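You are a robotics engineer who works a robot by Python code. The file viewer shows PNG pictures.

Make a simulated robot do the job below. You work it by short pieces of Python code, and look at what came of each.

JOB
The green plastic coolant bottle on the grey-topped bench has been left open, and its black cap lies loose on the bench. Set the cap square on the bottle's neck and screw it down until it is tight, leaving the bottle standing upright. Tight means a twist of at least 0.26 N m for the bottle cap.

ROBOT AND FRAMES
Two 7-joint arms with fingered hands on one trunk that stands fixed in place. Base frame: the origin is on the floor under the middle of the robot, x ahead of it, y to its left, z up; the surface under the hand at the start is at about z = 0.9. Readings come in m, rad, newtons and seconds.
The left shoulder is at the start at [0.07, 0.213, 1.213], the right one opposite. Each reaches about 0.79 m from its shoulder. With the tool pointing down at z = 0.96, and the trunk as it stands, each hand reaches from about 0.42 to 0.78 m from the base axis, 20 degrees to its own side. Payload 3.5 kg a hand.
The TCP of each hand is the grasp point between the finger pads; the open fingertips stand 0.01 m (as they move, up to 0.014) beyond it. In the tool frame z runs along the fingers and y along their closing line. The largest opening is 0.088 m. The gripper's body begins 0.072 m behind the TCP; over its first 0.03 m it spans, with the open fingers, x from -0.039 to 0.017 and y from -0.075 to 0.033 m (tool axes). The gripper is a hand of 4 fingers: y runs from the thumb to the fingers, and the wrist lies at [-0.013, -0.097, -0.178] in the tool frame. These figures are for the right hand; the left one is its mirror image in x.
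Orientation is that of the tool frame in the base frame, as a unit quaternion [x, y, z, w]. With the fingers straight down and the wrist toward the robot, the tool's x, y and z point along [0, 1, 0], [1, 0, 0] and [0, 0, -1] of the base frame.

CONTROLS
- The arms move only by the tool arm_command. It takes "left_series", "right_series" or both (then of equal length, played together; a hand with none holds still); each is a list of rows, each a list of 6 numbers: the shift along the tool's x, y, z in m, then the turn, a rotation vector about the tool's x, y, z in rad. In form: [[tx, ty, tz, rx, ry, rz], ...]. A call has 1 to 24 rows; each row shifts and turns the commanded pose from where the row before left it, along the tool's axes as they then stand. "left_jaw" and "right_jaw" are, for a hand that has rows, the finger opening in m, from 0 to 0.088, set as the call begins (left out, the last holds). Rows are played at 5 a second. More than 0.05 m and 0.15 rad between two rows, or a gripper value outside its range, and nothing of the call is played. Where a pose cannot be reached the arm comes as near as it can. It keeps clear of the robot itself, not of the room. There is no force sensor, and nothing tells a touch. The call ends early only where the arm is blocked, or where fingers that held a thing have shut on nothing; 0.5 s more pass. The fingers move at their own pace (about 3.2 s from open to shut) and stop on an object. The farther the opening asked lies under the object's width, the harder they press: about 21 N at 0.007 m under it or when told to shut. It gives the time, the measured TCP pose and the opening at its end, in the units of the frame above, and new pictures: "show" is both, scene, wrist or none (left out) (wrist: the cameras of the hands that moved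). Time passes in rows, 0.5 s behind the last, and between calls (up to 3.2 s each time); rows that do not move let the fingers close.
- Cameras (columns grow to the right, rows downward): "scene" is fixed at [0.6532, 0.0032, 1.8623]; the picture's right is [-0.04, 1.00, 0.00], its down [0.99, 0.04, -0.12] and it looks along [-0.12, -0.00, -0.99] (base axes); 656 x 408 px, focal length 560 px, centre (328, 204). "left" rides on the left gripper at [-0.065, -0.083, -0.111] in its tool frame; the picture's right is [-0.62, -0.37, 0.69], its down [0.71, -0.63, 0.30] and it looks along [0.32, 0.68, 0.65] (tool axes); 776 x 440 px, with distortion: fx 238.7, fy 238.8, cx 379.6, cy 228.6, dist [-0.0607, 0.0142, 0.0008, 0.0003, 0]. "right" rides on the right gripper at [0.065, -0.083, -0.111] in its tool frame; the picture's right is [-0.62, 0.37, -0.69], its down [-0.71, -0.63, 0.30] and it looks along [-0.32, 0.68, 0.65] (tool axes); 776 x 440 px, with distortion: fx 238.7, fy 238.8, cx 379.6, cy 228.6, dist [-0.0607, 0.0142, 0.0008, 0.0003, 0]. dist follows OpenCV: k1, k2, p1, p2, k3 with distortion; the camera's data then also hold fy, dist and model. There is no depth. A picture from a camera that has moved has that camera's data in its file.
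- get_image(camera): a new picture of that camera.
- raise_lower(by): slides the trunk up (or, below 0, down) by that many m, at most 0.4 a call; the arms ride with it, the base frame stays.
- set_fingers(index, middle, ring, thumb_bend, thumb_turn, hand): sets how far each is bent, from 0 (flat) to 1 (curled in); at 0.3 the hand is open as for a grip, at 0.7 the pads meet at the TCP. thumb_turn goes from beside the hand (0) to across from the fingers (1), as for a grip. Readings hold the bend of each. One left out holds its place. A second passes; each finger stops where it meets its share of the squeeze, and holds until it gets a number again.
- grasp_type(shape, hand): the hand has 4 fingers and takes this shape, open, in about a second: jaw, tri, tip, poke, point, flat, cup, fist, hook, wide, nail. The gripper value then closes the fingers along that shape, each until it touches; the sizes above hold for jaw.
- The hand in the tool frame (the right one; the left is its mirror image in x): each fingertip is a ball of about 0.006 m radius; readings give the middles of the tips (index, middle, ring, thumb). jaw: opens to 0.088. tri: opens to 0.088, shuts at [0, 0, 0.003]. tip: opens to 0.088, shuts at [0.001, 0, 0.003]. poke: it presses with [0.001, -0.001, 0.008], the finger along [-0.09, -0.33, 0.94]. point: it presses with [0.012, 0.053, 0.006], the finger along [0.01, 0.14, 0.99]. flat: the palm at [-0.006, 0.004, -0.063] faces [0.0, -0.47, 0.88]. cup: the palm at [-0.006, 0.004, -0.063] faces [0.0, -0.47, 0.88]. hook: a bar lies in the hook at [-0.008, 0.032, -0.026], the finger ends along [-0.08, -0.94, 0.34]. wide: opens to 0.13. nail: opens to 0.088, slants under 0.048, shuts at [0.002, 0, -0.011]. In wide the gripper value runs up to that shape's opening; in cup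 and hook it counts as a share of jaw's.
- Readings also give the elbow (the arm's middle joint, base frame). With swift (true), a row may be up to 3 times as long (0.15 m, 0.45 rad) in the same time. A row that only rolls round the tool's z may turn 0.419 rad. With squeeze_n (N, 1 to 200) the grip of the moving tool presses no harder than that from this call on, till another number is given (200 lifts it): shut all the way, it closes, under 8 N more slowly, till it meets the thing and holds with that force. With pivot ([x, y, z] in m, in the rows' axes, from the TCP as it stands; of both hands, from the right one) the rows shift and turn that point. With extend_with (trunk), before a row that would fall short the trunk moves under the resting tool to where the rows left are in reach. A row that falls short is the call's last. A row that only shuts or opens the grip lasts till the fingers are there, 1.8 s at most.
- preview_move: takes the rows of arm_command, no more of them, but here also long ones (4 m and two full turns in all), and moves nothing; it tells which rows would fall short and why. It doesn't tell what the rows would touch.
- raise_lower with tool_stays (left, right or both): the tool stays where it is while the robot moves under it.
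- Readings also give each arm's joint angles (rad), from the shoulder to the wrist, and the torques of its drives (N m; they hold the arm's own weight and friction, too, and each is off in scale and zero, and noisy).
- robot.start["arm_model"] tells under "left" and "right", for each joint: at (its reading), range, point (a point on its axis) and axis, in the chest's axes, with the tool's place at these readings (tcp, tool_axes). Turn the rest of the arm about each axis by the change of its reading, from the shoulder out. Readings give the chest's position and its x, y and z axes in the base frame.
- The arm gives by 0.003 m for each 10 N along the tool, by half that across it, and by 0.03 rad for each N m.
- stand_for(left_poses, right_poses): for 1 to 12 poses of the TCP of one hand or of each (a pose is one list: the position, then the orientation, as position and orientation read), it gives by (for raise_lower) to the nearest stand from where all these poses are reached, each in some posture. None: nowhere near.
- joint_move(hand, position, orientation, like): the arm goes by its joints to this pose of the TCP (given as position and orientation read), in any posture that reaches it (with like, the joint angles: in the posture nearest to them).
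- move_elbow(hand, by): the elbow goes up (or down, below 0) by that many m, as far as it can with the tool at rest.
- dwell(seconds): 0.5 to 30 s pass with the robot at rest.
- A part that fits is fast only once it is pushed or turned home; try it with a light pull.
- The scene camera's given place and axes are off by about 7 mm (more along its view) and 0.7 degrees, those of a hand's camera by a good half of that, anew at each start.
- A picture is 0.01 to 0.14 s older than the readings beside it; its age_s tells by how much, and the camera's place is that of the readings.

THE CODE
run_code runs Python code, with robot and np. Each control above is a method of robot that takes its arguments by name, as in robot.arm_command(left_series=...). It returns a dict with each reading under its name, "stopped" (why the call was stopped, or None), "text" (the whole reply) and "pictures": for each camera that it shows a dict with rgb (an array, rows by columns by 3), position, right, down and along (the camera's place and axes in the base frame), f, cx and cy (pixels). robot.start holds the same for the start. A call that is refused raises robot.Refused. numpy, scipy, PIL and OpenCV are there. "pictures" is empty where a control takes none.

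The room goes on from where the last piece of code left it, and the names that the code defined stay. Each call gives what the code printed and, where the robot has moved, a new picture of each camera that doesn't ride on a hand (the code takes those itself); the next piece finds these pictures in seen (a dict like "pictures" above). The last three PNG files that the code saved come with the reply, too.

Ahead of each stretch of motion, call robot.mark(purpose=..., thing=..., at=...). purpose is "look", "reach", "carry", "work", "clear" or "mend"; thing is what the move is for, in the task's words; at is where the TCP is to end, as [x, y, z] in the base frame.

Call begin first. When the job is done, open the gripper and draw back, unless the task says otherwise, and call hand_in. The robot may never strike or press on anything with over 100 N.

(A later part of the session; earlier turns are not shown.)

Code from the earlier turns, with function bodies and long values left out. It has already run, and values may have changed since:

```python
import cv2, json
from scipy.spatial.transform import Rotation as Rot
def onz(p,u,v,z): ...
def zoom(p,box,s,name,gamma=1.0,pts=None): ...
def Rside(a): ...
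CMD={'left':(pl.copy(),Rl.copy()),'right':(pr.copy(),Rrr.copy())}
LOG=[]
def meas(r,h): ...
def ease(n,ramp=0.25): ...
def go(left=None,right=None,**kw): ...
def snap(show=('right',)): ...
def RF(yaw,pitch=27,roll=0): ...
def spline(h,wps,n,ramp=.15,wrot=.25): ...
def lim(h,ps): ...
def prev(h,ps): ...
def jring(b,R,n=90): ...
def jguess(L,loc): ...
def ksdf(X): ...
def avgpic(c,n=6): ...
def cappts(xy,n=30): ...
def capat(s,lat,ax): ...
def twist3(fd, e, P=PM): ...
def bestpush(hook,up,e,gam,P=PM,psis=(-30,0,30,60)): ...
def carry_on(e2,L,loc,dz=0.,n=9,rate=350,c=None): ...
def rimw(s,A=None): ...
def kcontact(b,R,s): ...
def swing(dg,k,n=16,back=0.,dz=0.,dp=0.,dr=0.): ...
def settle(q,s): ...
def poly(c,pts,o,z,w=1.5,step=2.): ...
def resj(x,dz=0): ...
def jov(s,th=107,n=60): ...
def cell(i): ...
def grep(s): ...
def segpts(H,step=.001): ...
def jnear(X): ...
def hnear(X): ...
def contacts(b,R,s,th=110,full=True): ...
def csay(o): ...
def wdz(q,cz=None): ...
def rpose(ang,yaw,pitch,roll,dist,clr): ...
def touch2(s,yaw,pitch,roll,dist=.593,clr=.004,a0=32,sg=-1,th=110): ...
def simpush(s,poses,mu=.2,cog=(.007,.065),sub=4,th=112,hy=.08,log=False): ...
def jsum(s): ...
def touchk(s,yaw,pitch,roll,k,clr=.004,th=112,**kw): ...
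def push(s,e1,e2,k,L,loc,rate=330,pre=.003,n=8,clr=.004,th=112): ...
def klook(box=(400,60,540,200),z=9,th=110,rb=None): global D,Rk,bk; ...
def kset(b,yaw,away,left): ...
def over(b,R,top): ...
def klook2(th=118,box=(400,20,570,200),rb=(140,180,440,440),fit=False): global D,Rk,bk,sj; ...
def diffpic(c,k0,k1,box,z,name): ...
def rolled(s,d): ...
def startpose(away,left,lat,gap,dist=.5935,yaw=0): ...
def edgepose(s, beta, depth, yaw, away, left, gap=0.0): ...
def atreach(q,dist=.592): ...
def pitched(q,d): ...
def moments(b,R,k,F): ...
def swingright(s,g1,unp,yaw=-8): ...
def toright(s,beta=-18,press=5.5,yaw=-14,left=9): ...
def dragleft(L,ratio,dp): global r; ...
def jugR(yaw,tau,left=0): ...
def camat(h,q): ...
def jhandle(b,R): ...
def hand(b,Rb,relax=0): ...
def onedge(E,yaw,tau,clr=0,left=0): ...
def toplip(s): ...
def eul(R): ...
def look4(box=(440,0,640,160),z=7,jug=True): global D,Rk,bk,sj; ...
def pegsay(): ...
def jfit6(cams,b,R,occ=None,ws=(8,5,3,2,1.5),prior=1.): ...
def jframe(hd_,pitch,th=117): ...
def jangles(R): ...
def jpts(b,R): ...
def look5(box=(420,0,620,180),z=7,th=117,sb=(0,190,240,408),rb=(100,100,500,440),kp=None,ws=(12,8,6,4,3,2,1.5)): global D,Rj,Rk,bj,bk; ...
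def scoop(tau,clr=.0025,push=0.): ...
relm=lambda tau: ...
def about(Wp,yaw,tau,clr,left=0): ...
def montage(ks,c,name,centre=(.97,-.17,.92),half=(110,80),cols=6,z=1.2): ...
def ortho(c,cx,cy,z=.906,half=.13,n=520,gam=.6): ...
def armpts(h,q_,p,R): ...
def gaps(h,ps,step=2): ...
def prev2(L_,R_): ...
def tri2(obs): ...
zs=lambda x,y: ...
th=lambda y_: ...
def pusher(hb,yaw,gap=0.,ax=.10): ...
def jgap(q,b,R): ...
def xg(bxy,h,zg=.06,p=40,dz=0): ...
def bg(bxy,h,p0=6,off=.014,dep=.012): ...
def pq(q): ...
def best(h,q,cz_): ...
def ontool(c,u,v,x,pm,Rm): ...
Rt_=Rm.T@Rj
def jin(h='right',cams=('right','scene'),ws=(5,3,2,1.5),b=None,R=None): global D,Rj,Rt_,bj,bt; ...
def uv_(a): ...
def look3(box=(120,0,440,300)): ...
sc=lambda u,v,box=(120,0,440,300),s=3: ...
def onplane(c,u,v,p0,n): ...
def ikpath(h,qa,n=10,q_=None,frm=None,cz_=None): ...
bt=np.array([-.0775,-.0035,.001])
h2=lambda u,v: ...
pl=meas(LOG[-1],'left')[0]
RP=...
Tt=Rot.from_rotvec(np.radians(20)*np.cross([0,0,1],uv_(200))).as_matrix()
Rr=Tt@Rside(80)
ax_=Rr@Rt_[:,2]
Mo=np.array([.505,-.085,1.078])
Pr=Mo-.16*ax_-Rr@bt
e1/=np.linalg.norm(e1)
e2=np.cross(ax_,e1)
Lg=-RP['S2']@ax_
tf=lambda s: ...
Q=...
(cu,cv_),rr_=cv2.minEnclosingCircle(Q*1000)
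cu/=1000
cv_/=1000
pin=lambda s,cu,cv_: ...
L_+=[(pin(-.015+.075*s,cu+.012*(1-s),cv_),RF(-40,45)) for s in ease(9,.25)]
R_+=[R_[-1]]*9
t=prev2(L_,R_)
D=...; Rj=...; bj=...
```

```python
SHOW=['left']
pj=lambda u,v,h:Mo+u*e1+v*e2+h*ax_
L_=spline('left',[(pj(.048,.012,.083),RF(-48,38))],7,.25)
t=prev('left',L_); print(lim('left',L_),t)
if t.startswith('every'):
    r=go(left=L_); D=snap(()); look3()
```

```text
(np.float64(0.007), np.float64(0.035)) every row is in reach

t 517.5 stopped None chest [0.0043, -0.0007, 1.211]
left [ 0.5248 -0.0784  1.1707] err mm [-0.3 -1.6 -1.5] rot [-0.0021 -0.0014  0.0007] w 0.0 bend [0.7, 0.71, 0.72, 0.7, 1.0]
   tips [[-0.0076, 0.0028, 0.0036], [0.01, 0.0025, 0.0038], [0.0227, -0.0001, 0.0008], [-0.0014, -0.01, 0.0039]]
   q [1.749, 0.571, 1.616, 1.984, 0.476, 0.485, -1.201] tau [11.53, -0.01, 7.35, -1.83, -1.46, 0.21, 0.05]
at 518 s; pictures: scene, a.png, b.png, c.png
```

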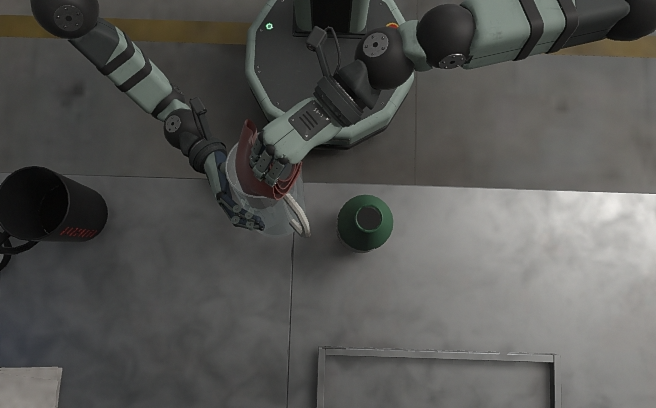

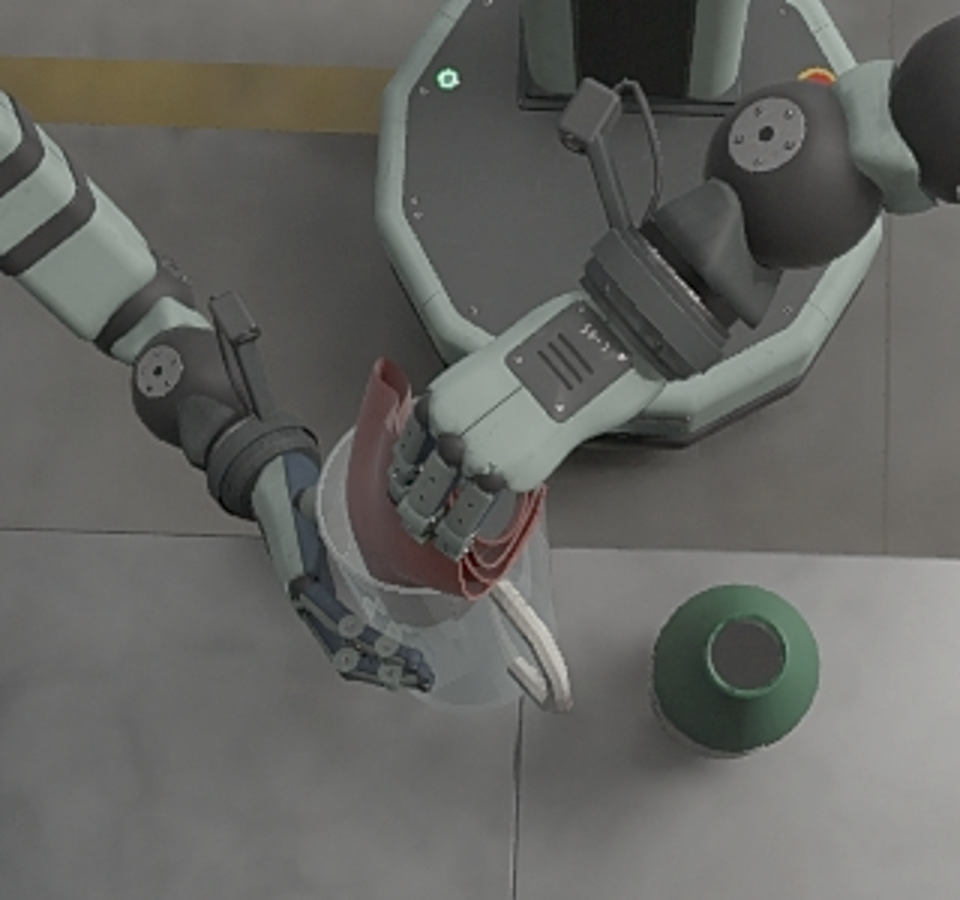

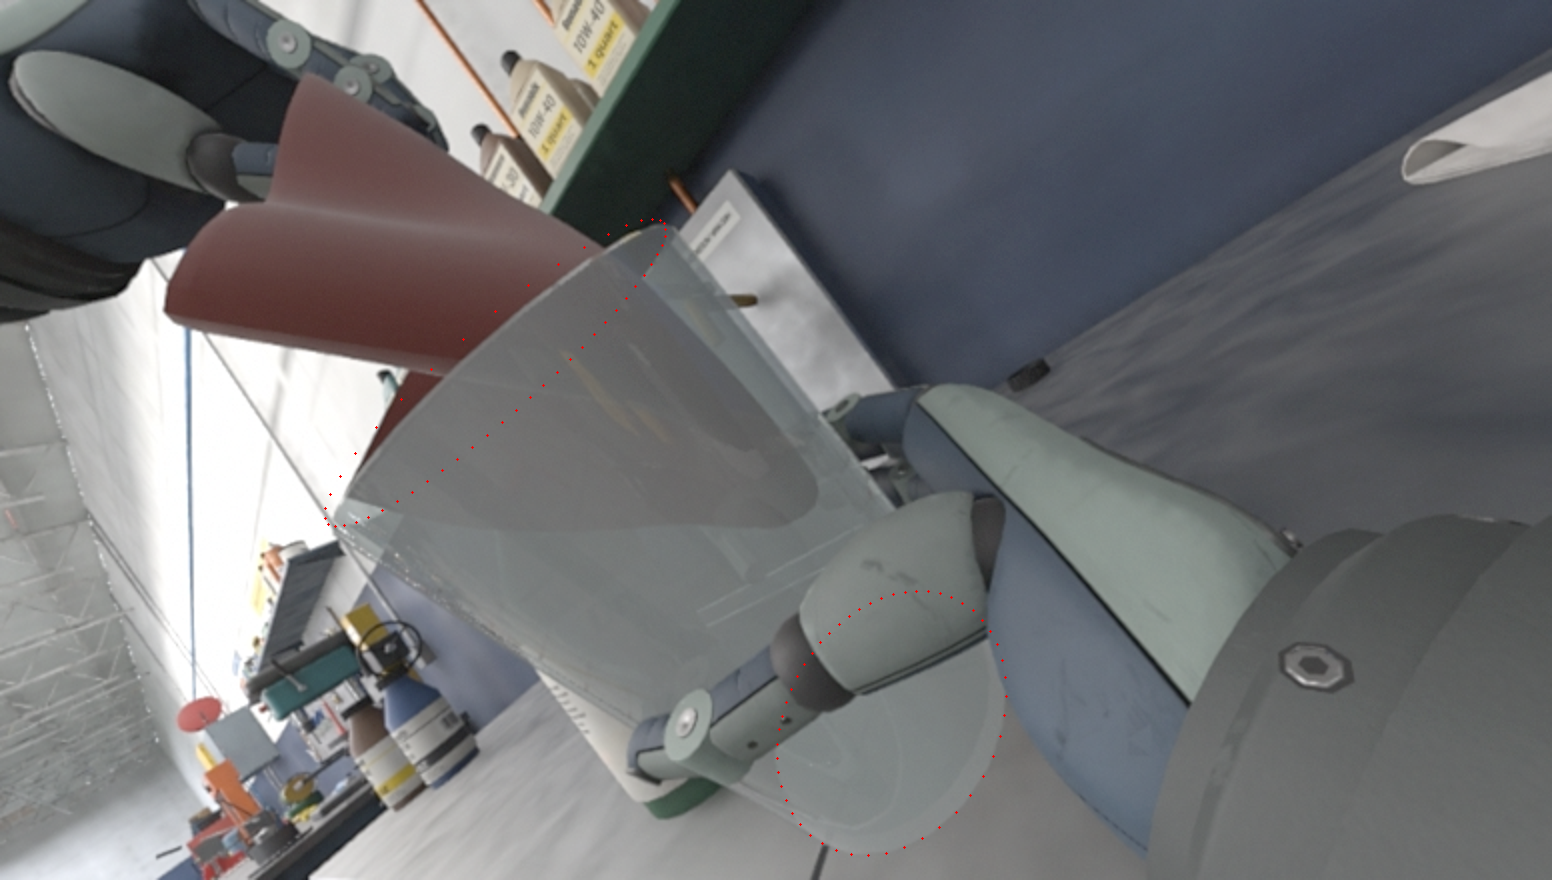

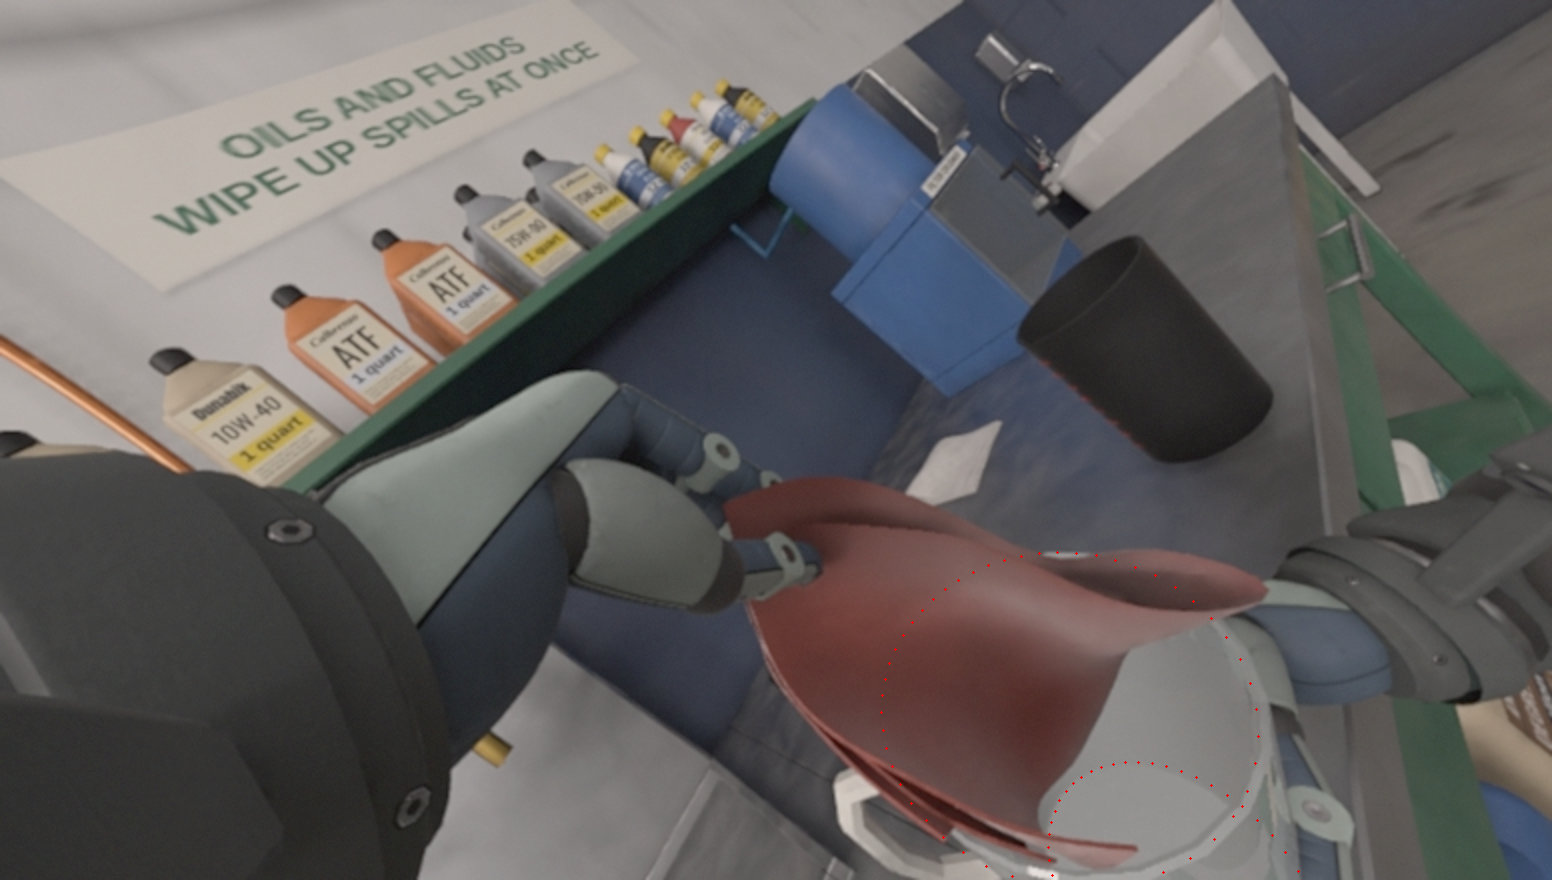

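```python
jc=lambda q:np.round([(q-Mo)@e1,(q-Mo)@e2,(q-Mo)@ax_],4)
q,e=tri2([(D['left'],h2(1268,590)),(D['scene'],sc(382,358)),(D['right'],h2(166,312))]); print(q,e,jc(q))
q,e=tri2([(D['left'],h2(1137,850)),(D['right'],h2(350,495))]); print(q,e,jc(q))
q,e=tri2([(D['left'],h2(945,840)),(D['scene'],sc(510,560))]); print(q,e,jc(q))
print(jc(meas(LOG[-1],'left')[0]))
```

```text
[ 0.4409 -0.112   1.0802] [np.float64(0.6), np.float64(0.5), np.float64(0.5)] [-0.0603 -0.026   0.023 ]
[ 0.4681 -0.049   1.0731] [np.float64(0.2), np.float64(0.2)] [-0.0366  0.0363  0.005 ]
[ 0.5341 -0.0408  1.0622] [np.float64(7.4), np.float64(7.4)] [ 0.0229  0.0431 -0.026 ]
[0.0473 0.0103 0.0818]
at 518 s; pictures: none, as the robot has not moved
```

```python
L_=spline('left',[(pj(.064,.019,.070),RF(-50,33)),(pj(.070,.021,.054),RF(-52,28))],8,.25)
t=prev('left',L_); print(lim('left',L_),t,gaps('left',L_))
if t.startswith('every'):
    r=go(left=L_); D=snap(()); look3()
```

```text
(np.float64(0.007), np.float64(0.031)) every row is in reach
 ('bottle 0.111 black 0.314 table 0.277 ikerr -0.000', array([ 1.8 ,  0.51,  1.6 ,  1.76,  0.6 ,  0.2 , -1.23]))
t 519.5 stopped None chest [0.0044, -0.0007, 1.211]
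left [ 0.5543 -0.0673  1.1515] err mm [-0.5 -0.8 -0.2] rot [-0.0015  0.0021  0.0037] w 0.0 bend [0.7, 0.71, 0.72, 0.7, 1.0]
   tips [[-0.0076, 0.0028, 0.0036], [0.01, 0.0025, 0.0038], [0.0227, -0.0001, 0.0008], [-0.0011, -0.0122, 0.004]]
   q [1.803, 0.515, 1.581, 1.766, 0.593, 0.202, -1.22] tau [13.1, -0.4, 7.3, -1.74, -1.18, 0.3, 0.12]
at 520 s; pictures: scene, a.png, b.png, c.png
```

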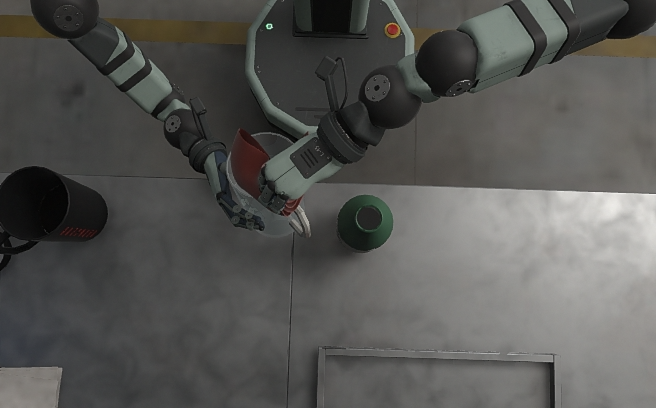

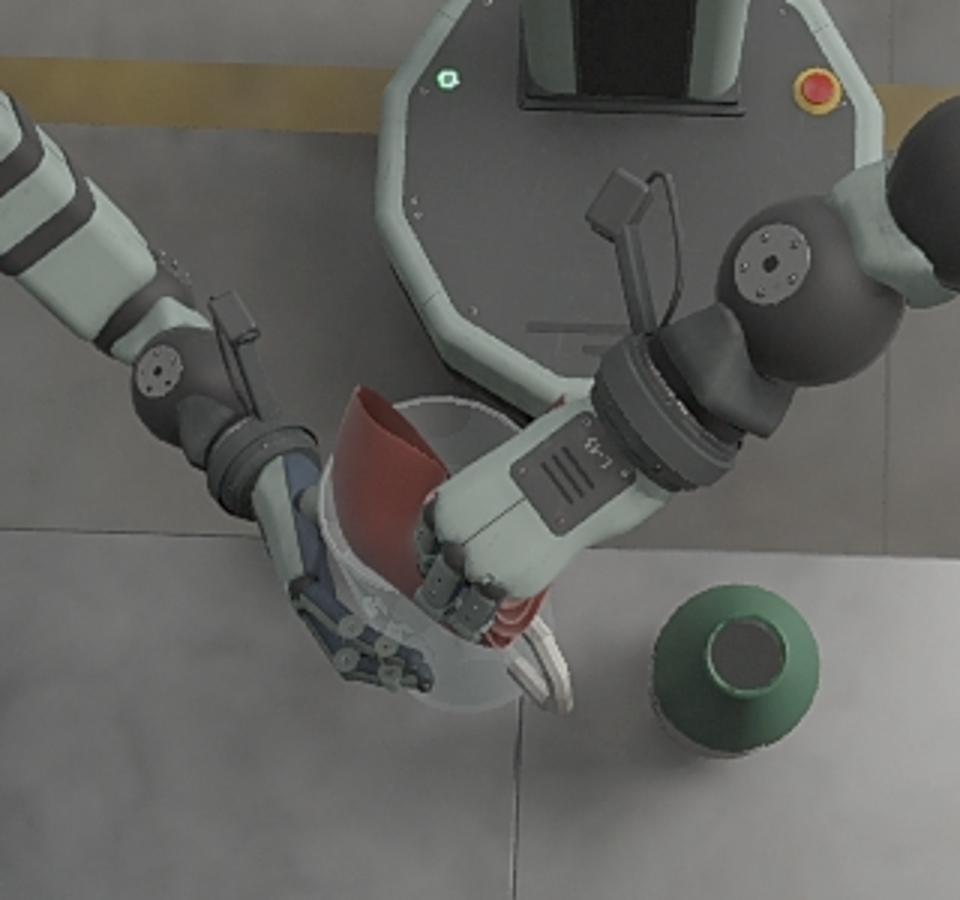

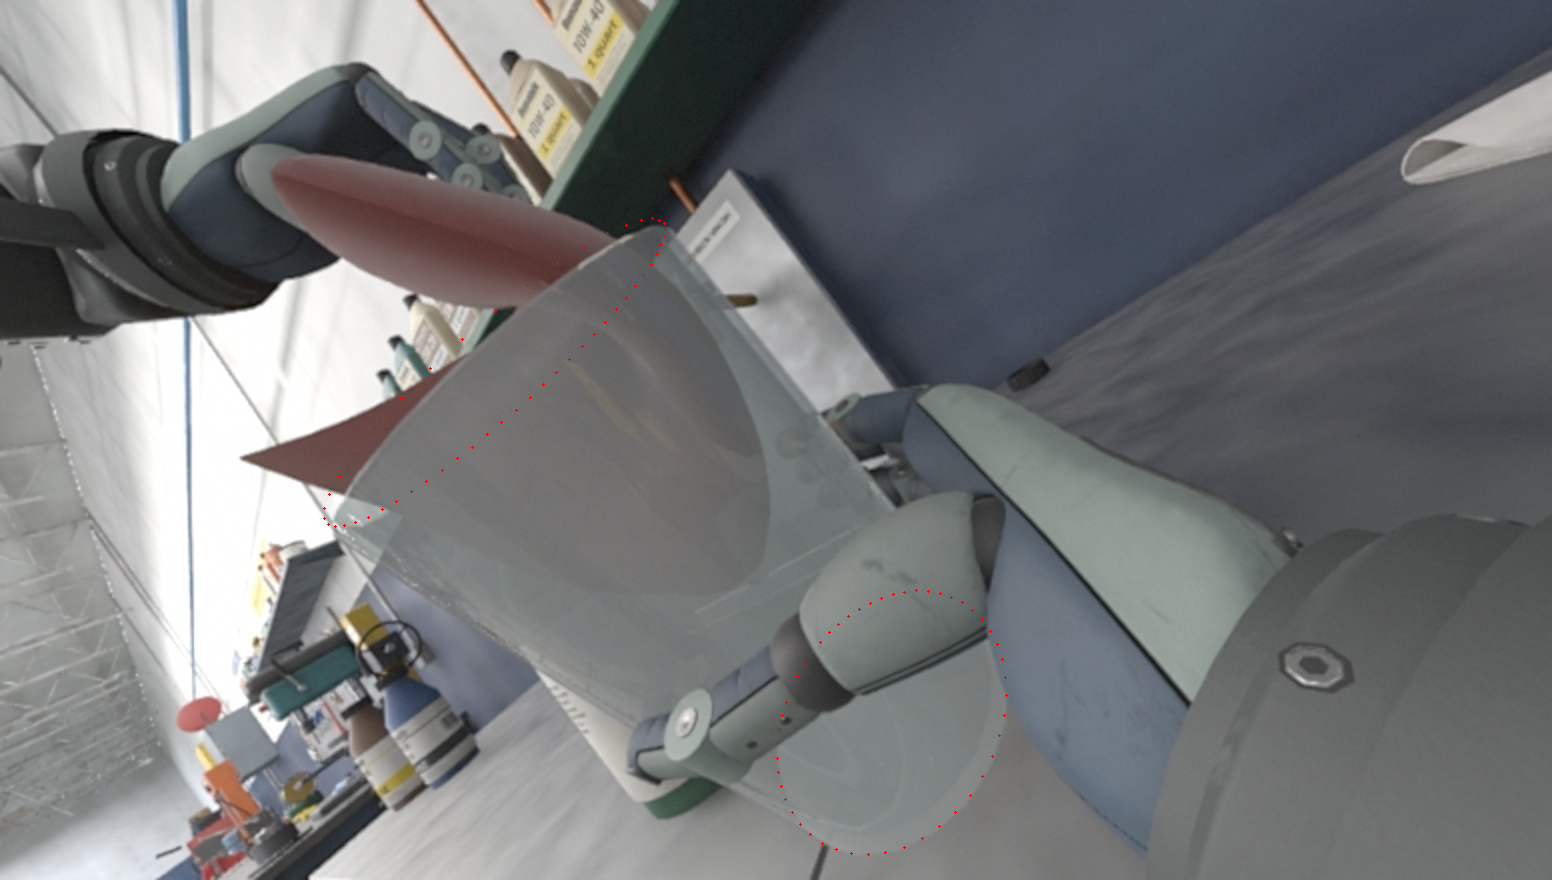

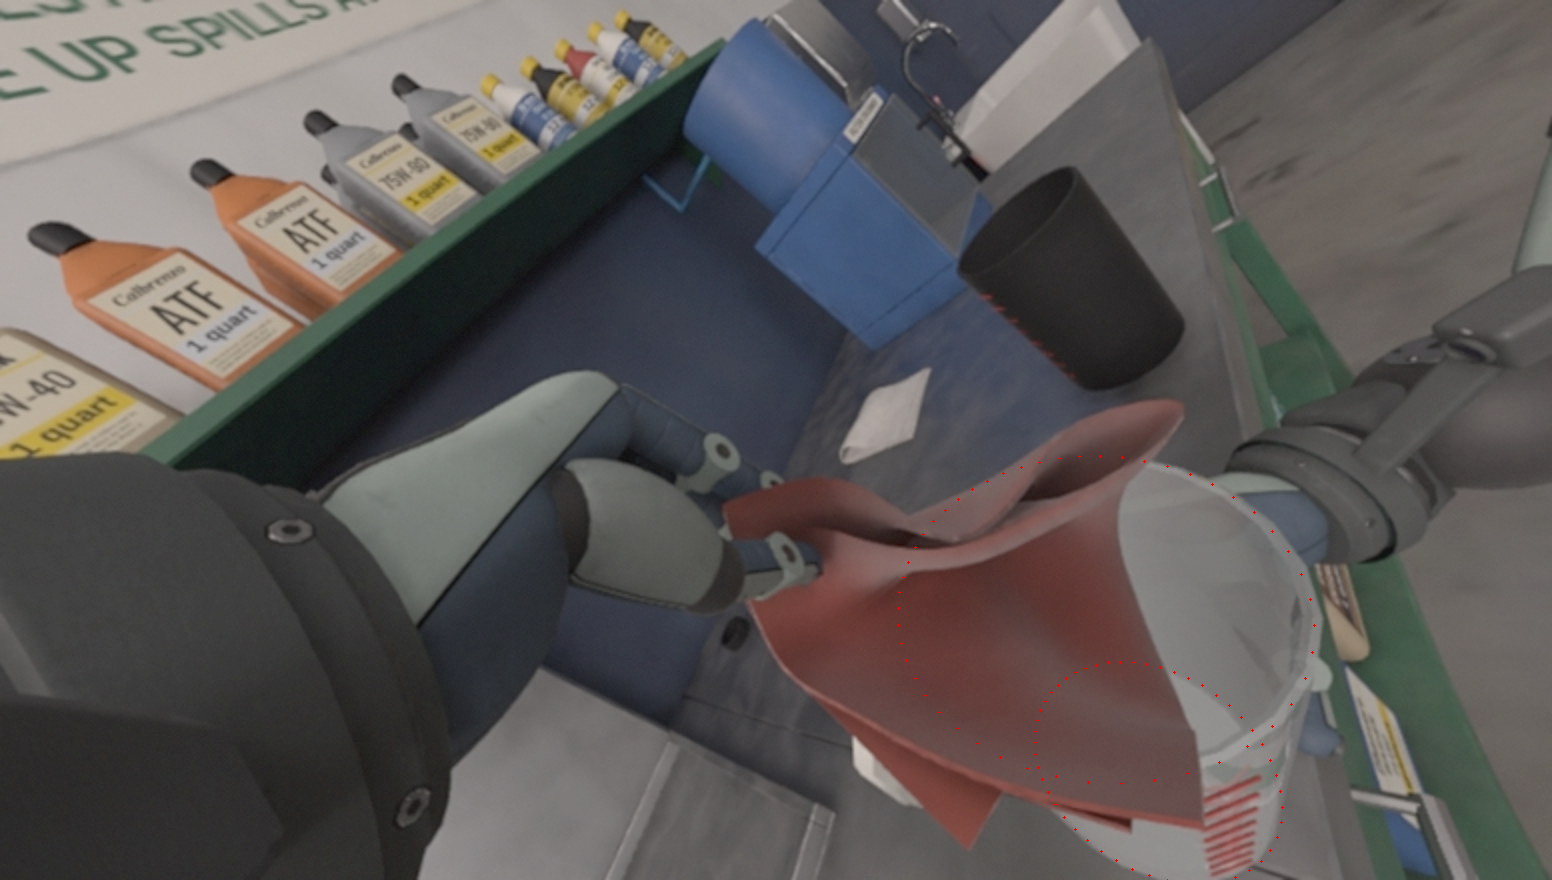

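```python
L_=spline('left',[(pj(.054,.010,.085),RF(-47,40)),(pj(.034,-.003,.112),RF(-42,48))],8,.25)
sv=CMD['left']; CMD['left']=L_[-1]; L_+=spline('left',[(pj(.040,.004,.080),RF(-50,48))],7,.25); CMD['left']=sv
t=prev('left',L_); print(lim('left',L_),t)
if t.startswith('every'):
    r=go(left=L_); D=snap(()); look3()
```

```text
(np.float64(0.014), np.float64(0.066)) every row is in reach

t 522.8 stopped None chest [0.0043, -0.0006, 1.211]
left [ 0.5192 -0.0845  1.1647] err mm [ 0.7  0.2 -1.8] rot [-0.0007  0.0043 -0.001 ] w 0.0 bend [0.7, 0.71, 0.72, 0.7, 1.0]
   tips [[-0.0076, 0.0028, 0.0036], [0.01, 0.0025, 0.0038], [0.0227, -0.0001, 0.0008], [-0.0013, -0.0108, 0.0036]]
   q [1.634, 0.62, 1.539, 2.049, 0.11, 0.548, -1.463] tau [11.31, -0.02, 7.31, -0.77, -1.55, 0.02, 0.11]
at 523 s; pictures: scene, a.png, b.png, c.png
```

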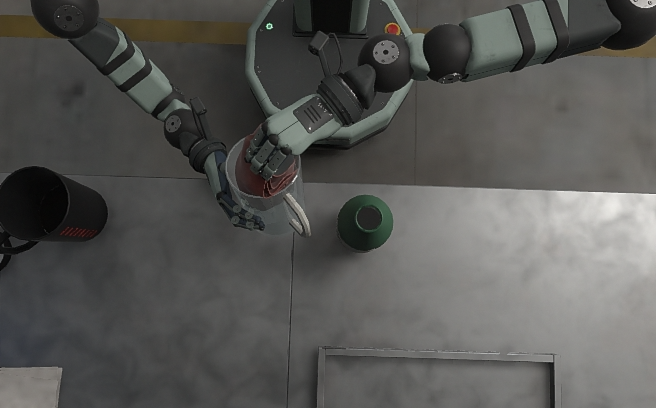

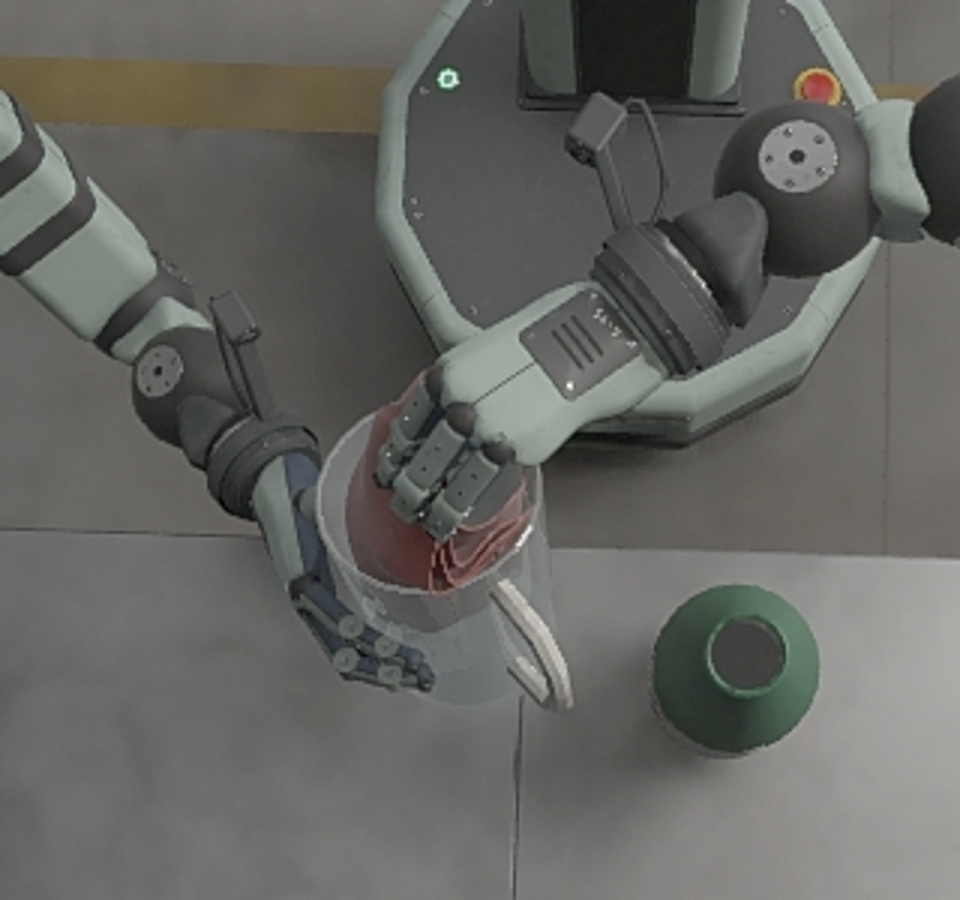

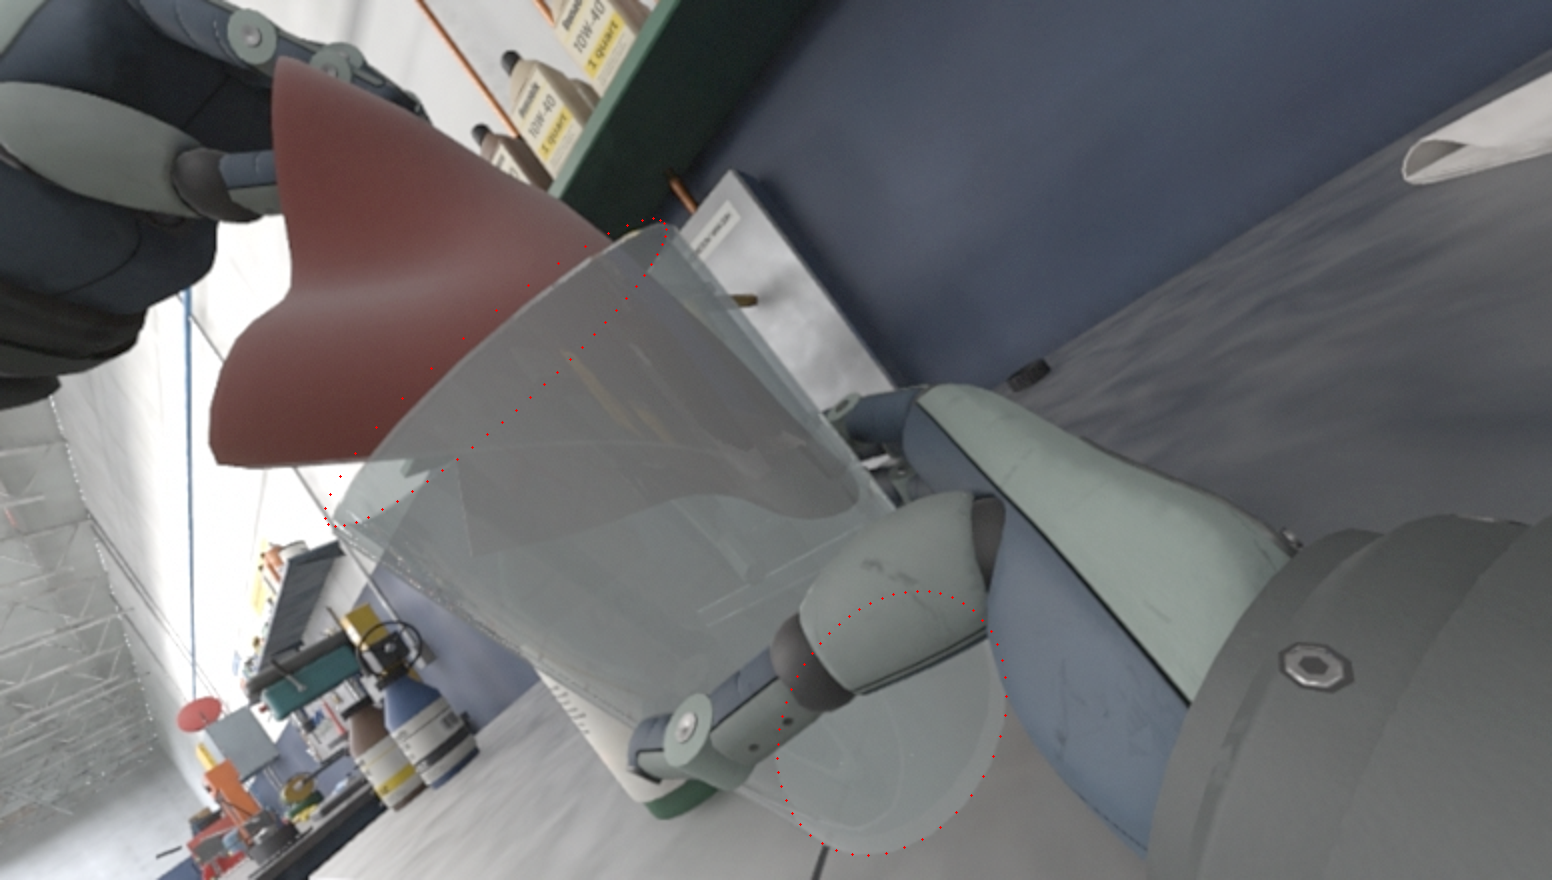

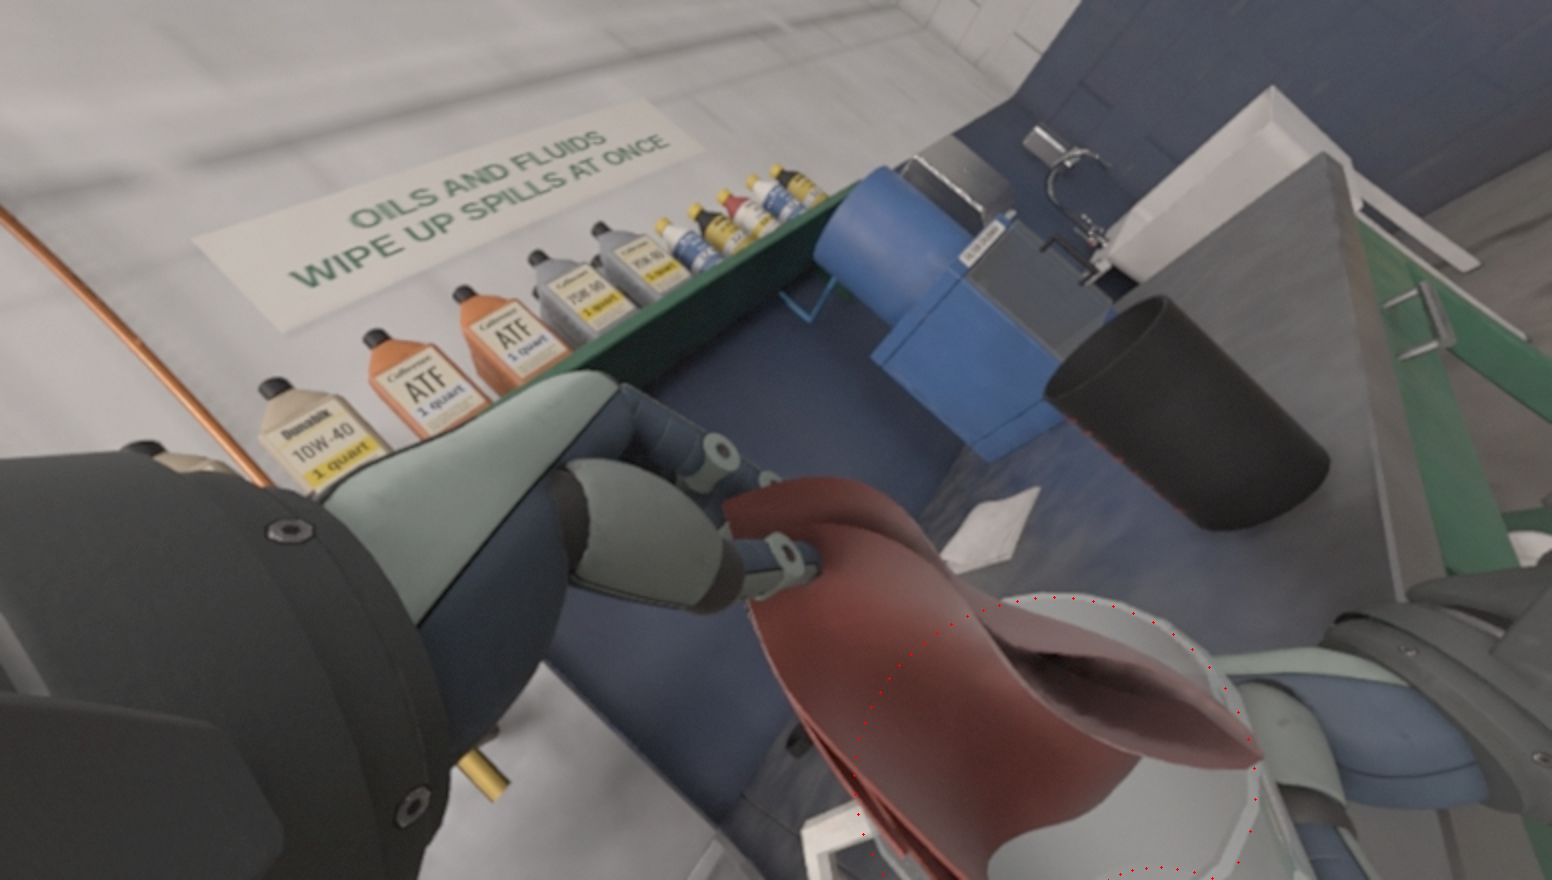

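```python
q,e=tri2([(D['left'],h2(1262,755)),(D['right'],h2(213,457))]); print(q,e,jc(q))
L_=spline('left',[(pj(.043,.005,.052),RF(-50,50))],7,.25)
t=prev('left',L_); print(lim('left',L_),t)
if t.startswith('every'):
    r=go(left=L_); D=snap(()); look3()
```

```text
[ 0.4427 -0.0858  1.0732] [np.float64(0.9), np.float64(0.9)] [-0.0608 -0.0001  0.0146]
(np.float64(0.005), np.float64(0.007)) every row is in reach

t 524.5 stopped None chest [0.0044, -0.0006, 1.2108]
left [ 0.5298 -0.0833  1.1406] err mm [-0.1 -0.9 -0.2] rot [ 0.0044  0.0027 -0.0006] w 0.0 bend [0.7, 0.71, 0.72, 0.7, 1.0]
   tips [[-0.0076, 0.0028, 0.0036], [0.01, 0.0025, 0.0038], [0.0227, -0.0001, 0.0008], [-0.0013, -0.0108, 0.0036]]
   q [1.531, 0.621, 1.517, 2.009, -0.03, 0.513, -1.614] tau [11.59, -0.67, 7.22, -0.45, -1.52, -0.01, 0.05]
at 525 s; pictures: scene, a.png, b.png, c.png
```

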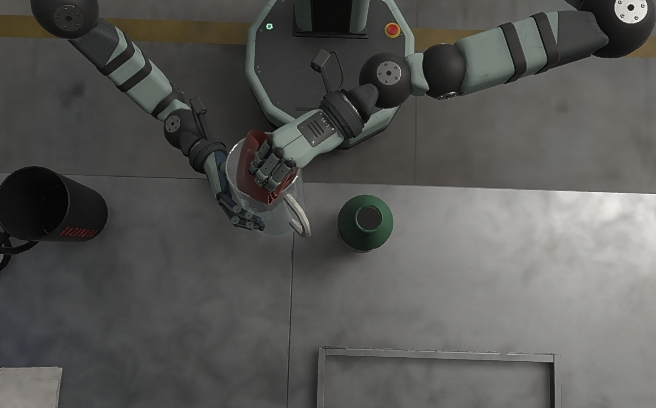

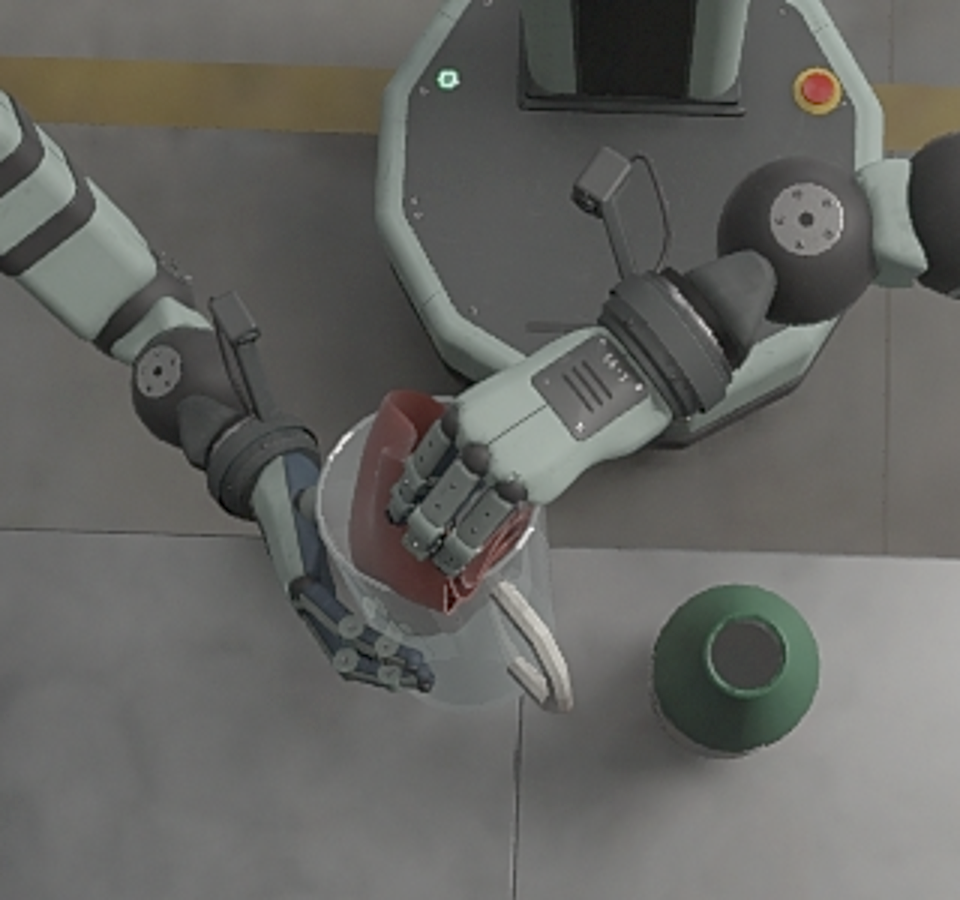

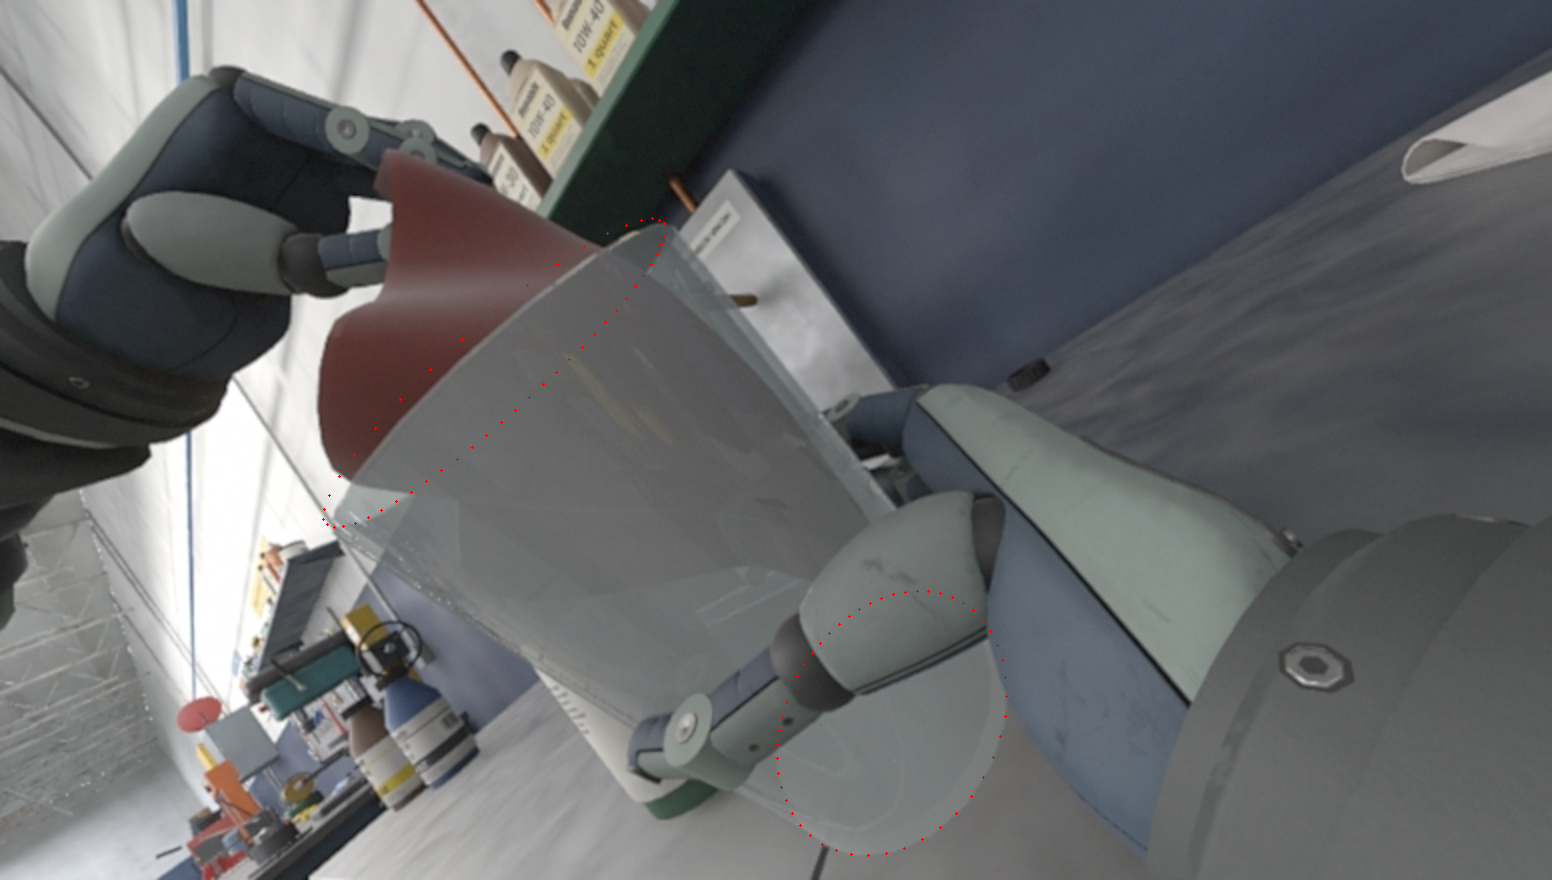

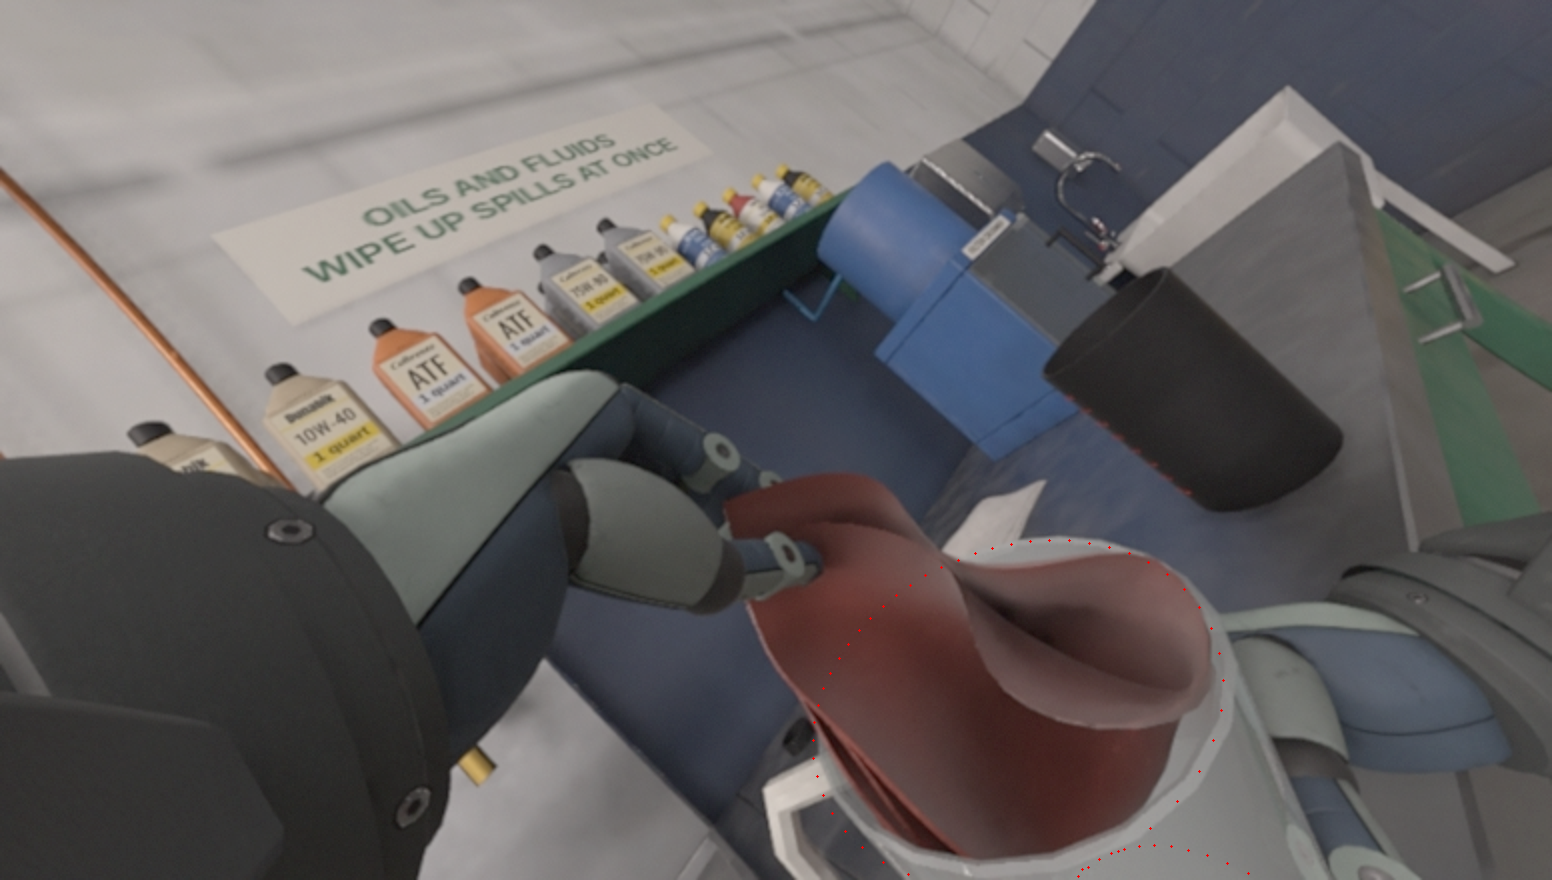

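```python
pl,Rl=meas(LOG[-1],'left')
for uv in ((385,152),(375,187)):
    q,e=tri2([(D['left'],h2(725,497)),(D['right'],h2(*uv))]); print(q,e,jc(q),(q-pl)@Rl)
q,e=tri2([(D['left'],h2(872,478)),(D['right'],h2(385,152))]); print(q,e,jc(q),(q-pl)@Rl)
zoom(D['left'],(320,200,640,440),5,'a.png',0.7)
zoom(D['right'],(100,40,380,290),5,'b.png',0.55)
zoom(D['scene'],(200,100,340,250),8,'c.png',0.6)
for pos in ([.56,-.13,.98],[.58,-.18,.98],[.62,-.18,.98]):
    q1,e1_=ikpath('right',(np.array(pos),Rside(115))); print(pos,q1,e1_)
    for a in (30,10,-10): print('   ',a,*ikpath('right',(np.array(pos),Rside(a)),q_=q1,frm=(np.array(pos),Rside(115)),n=14))
```

```text
[ 0.5167 -0.0772  1.163 ] [np.float64(1.9), np.float64(1.9)] [0.0372 0.0113 0.0769] [-0.0061  0.0086 -0.0245]
[ 0.5112 -0.0716  1.1594] [np.float64(2.1), np.float64(2.1)] [0.0309 0.0168 0.0749] [-0.0067  0.0008 -0.0281]
[ 0.4951 -0.1017  1.1334] [np.float64(0.5), np.float64(0.5)] [ 0.0076 -0.0141  0.0565] [-0.0384 -0.0108 -0.0016]
[0.56, -0.13, 0.98] [ 1.12  0.6   1.23  0.77 -0.93 -1.06  0.27] 0
    30 [ 0.66  0.55  1.58  1.81 -1.47  0.67 -1.27] 0
    10 [ 0.31  0.08  2.17  1.65 -1.47  0.32 -1.72] 0
    -10 [ 0.3  -0.38  2.56  1.31 -1.47 -0.12 -1.79] 0
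[0.58, -0.18, 0.98] [ 1.03  0.52  1.59  0.46 -0.64 -1.42  0.11] 0
    30 [ 0.89  0.7   1.31  1.77 -1.43  0.78 -0.97] 0
    10 [ 0.4   0.27  2.12  1.65 -1.47  0.48 -1.58] 0
    -10 [ 0.35 -0.22  2.54  1.36 -1.47  0.05 -1.76] 0
[0.62, -0.18, 0.98] [ 1.14  0.38  1.66  0.2   0.   -1.5  -0.41] 0.0774
    30 [ 0.98  0.3   2.57  0.03  0.82 -1.3  -1.69] 0.9551
    10 [ 0.82 -0.37  2.57  0.03 -1.47 -0.22 -0.75] 1.1412
    -10 [ 0.86 -0.33  1.46  0.03 -1.47  1.23 -0.77] 1.1518
at 525 s; pictures: a.png, b.png, c.png
```

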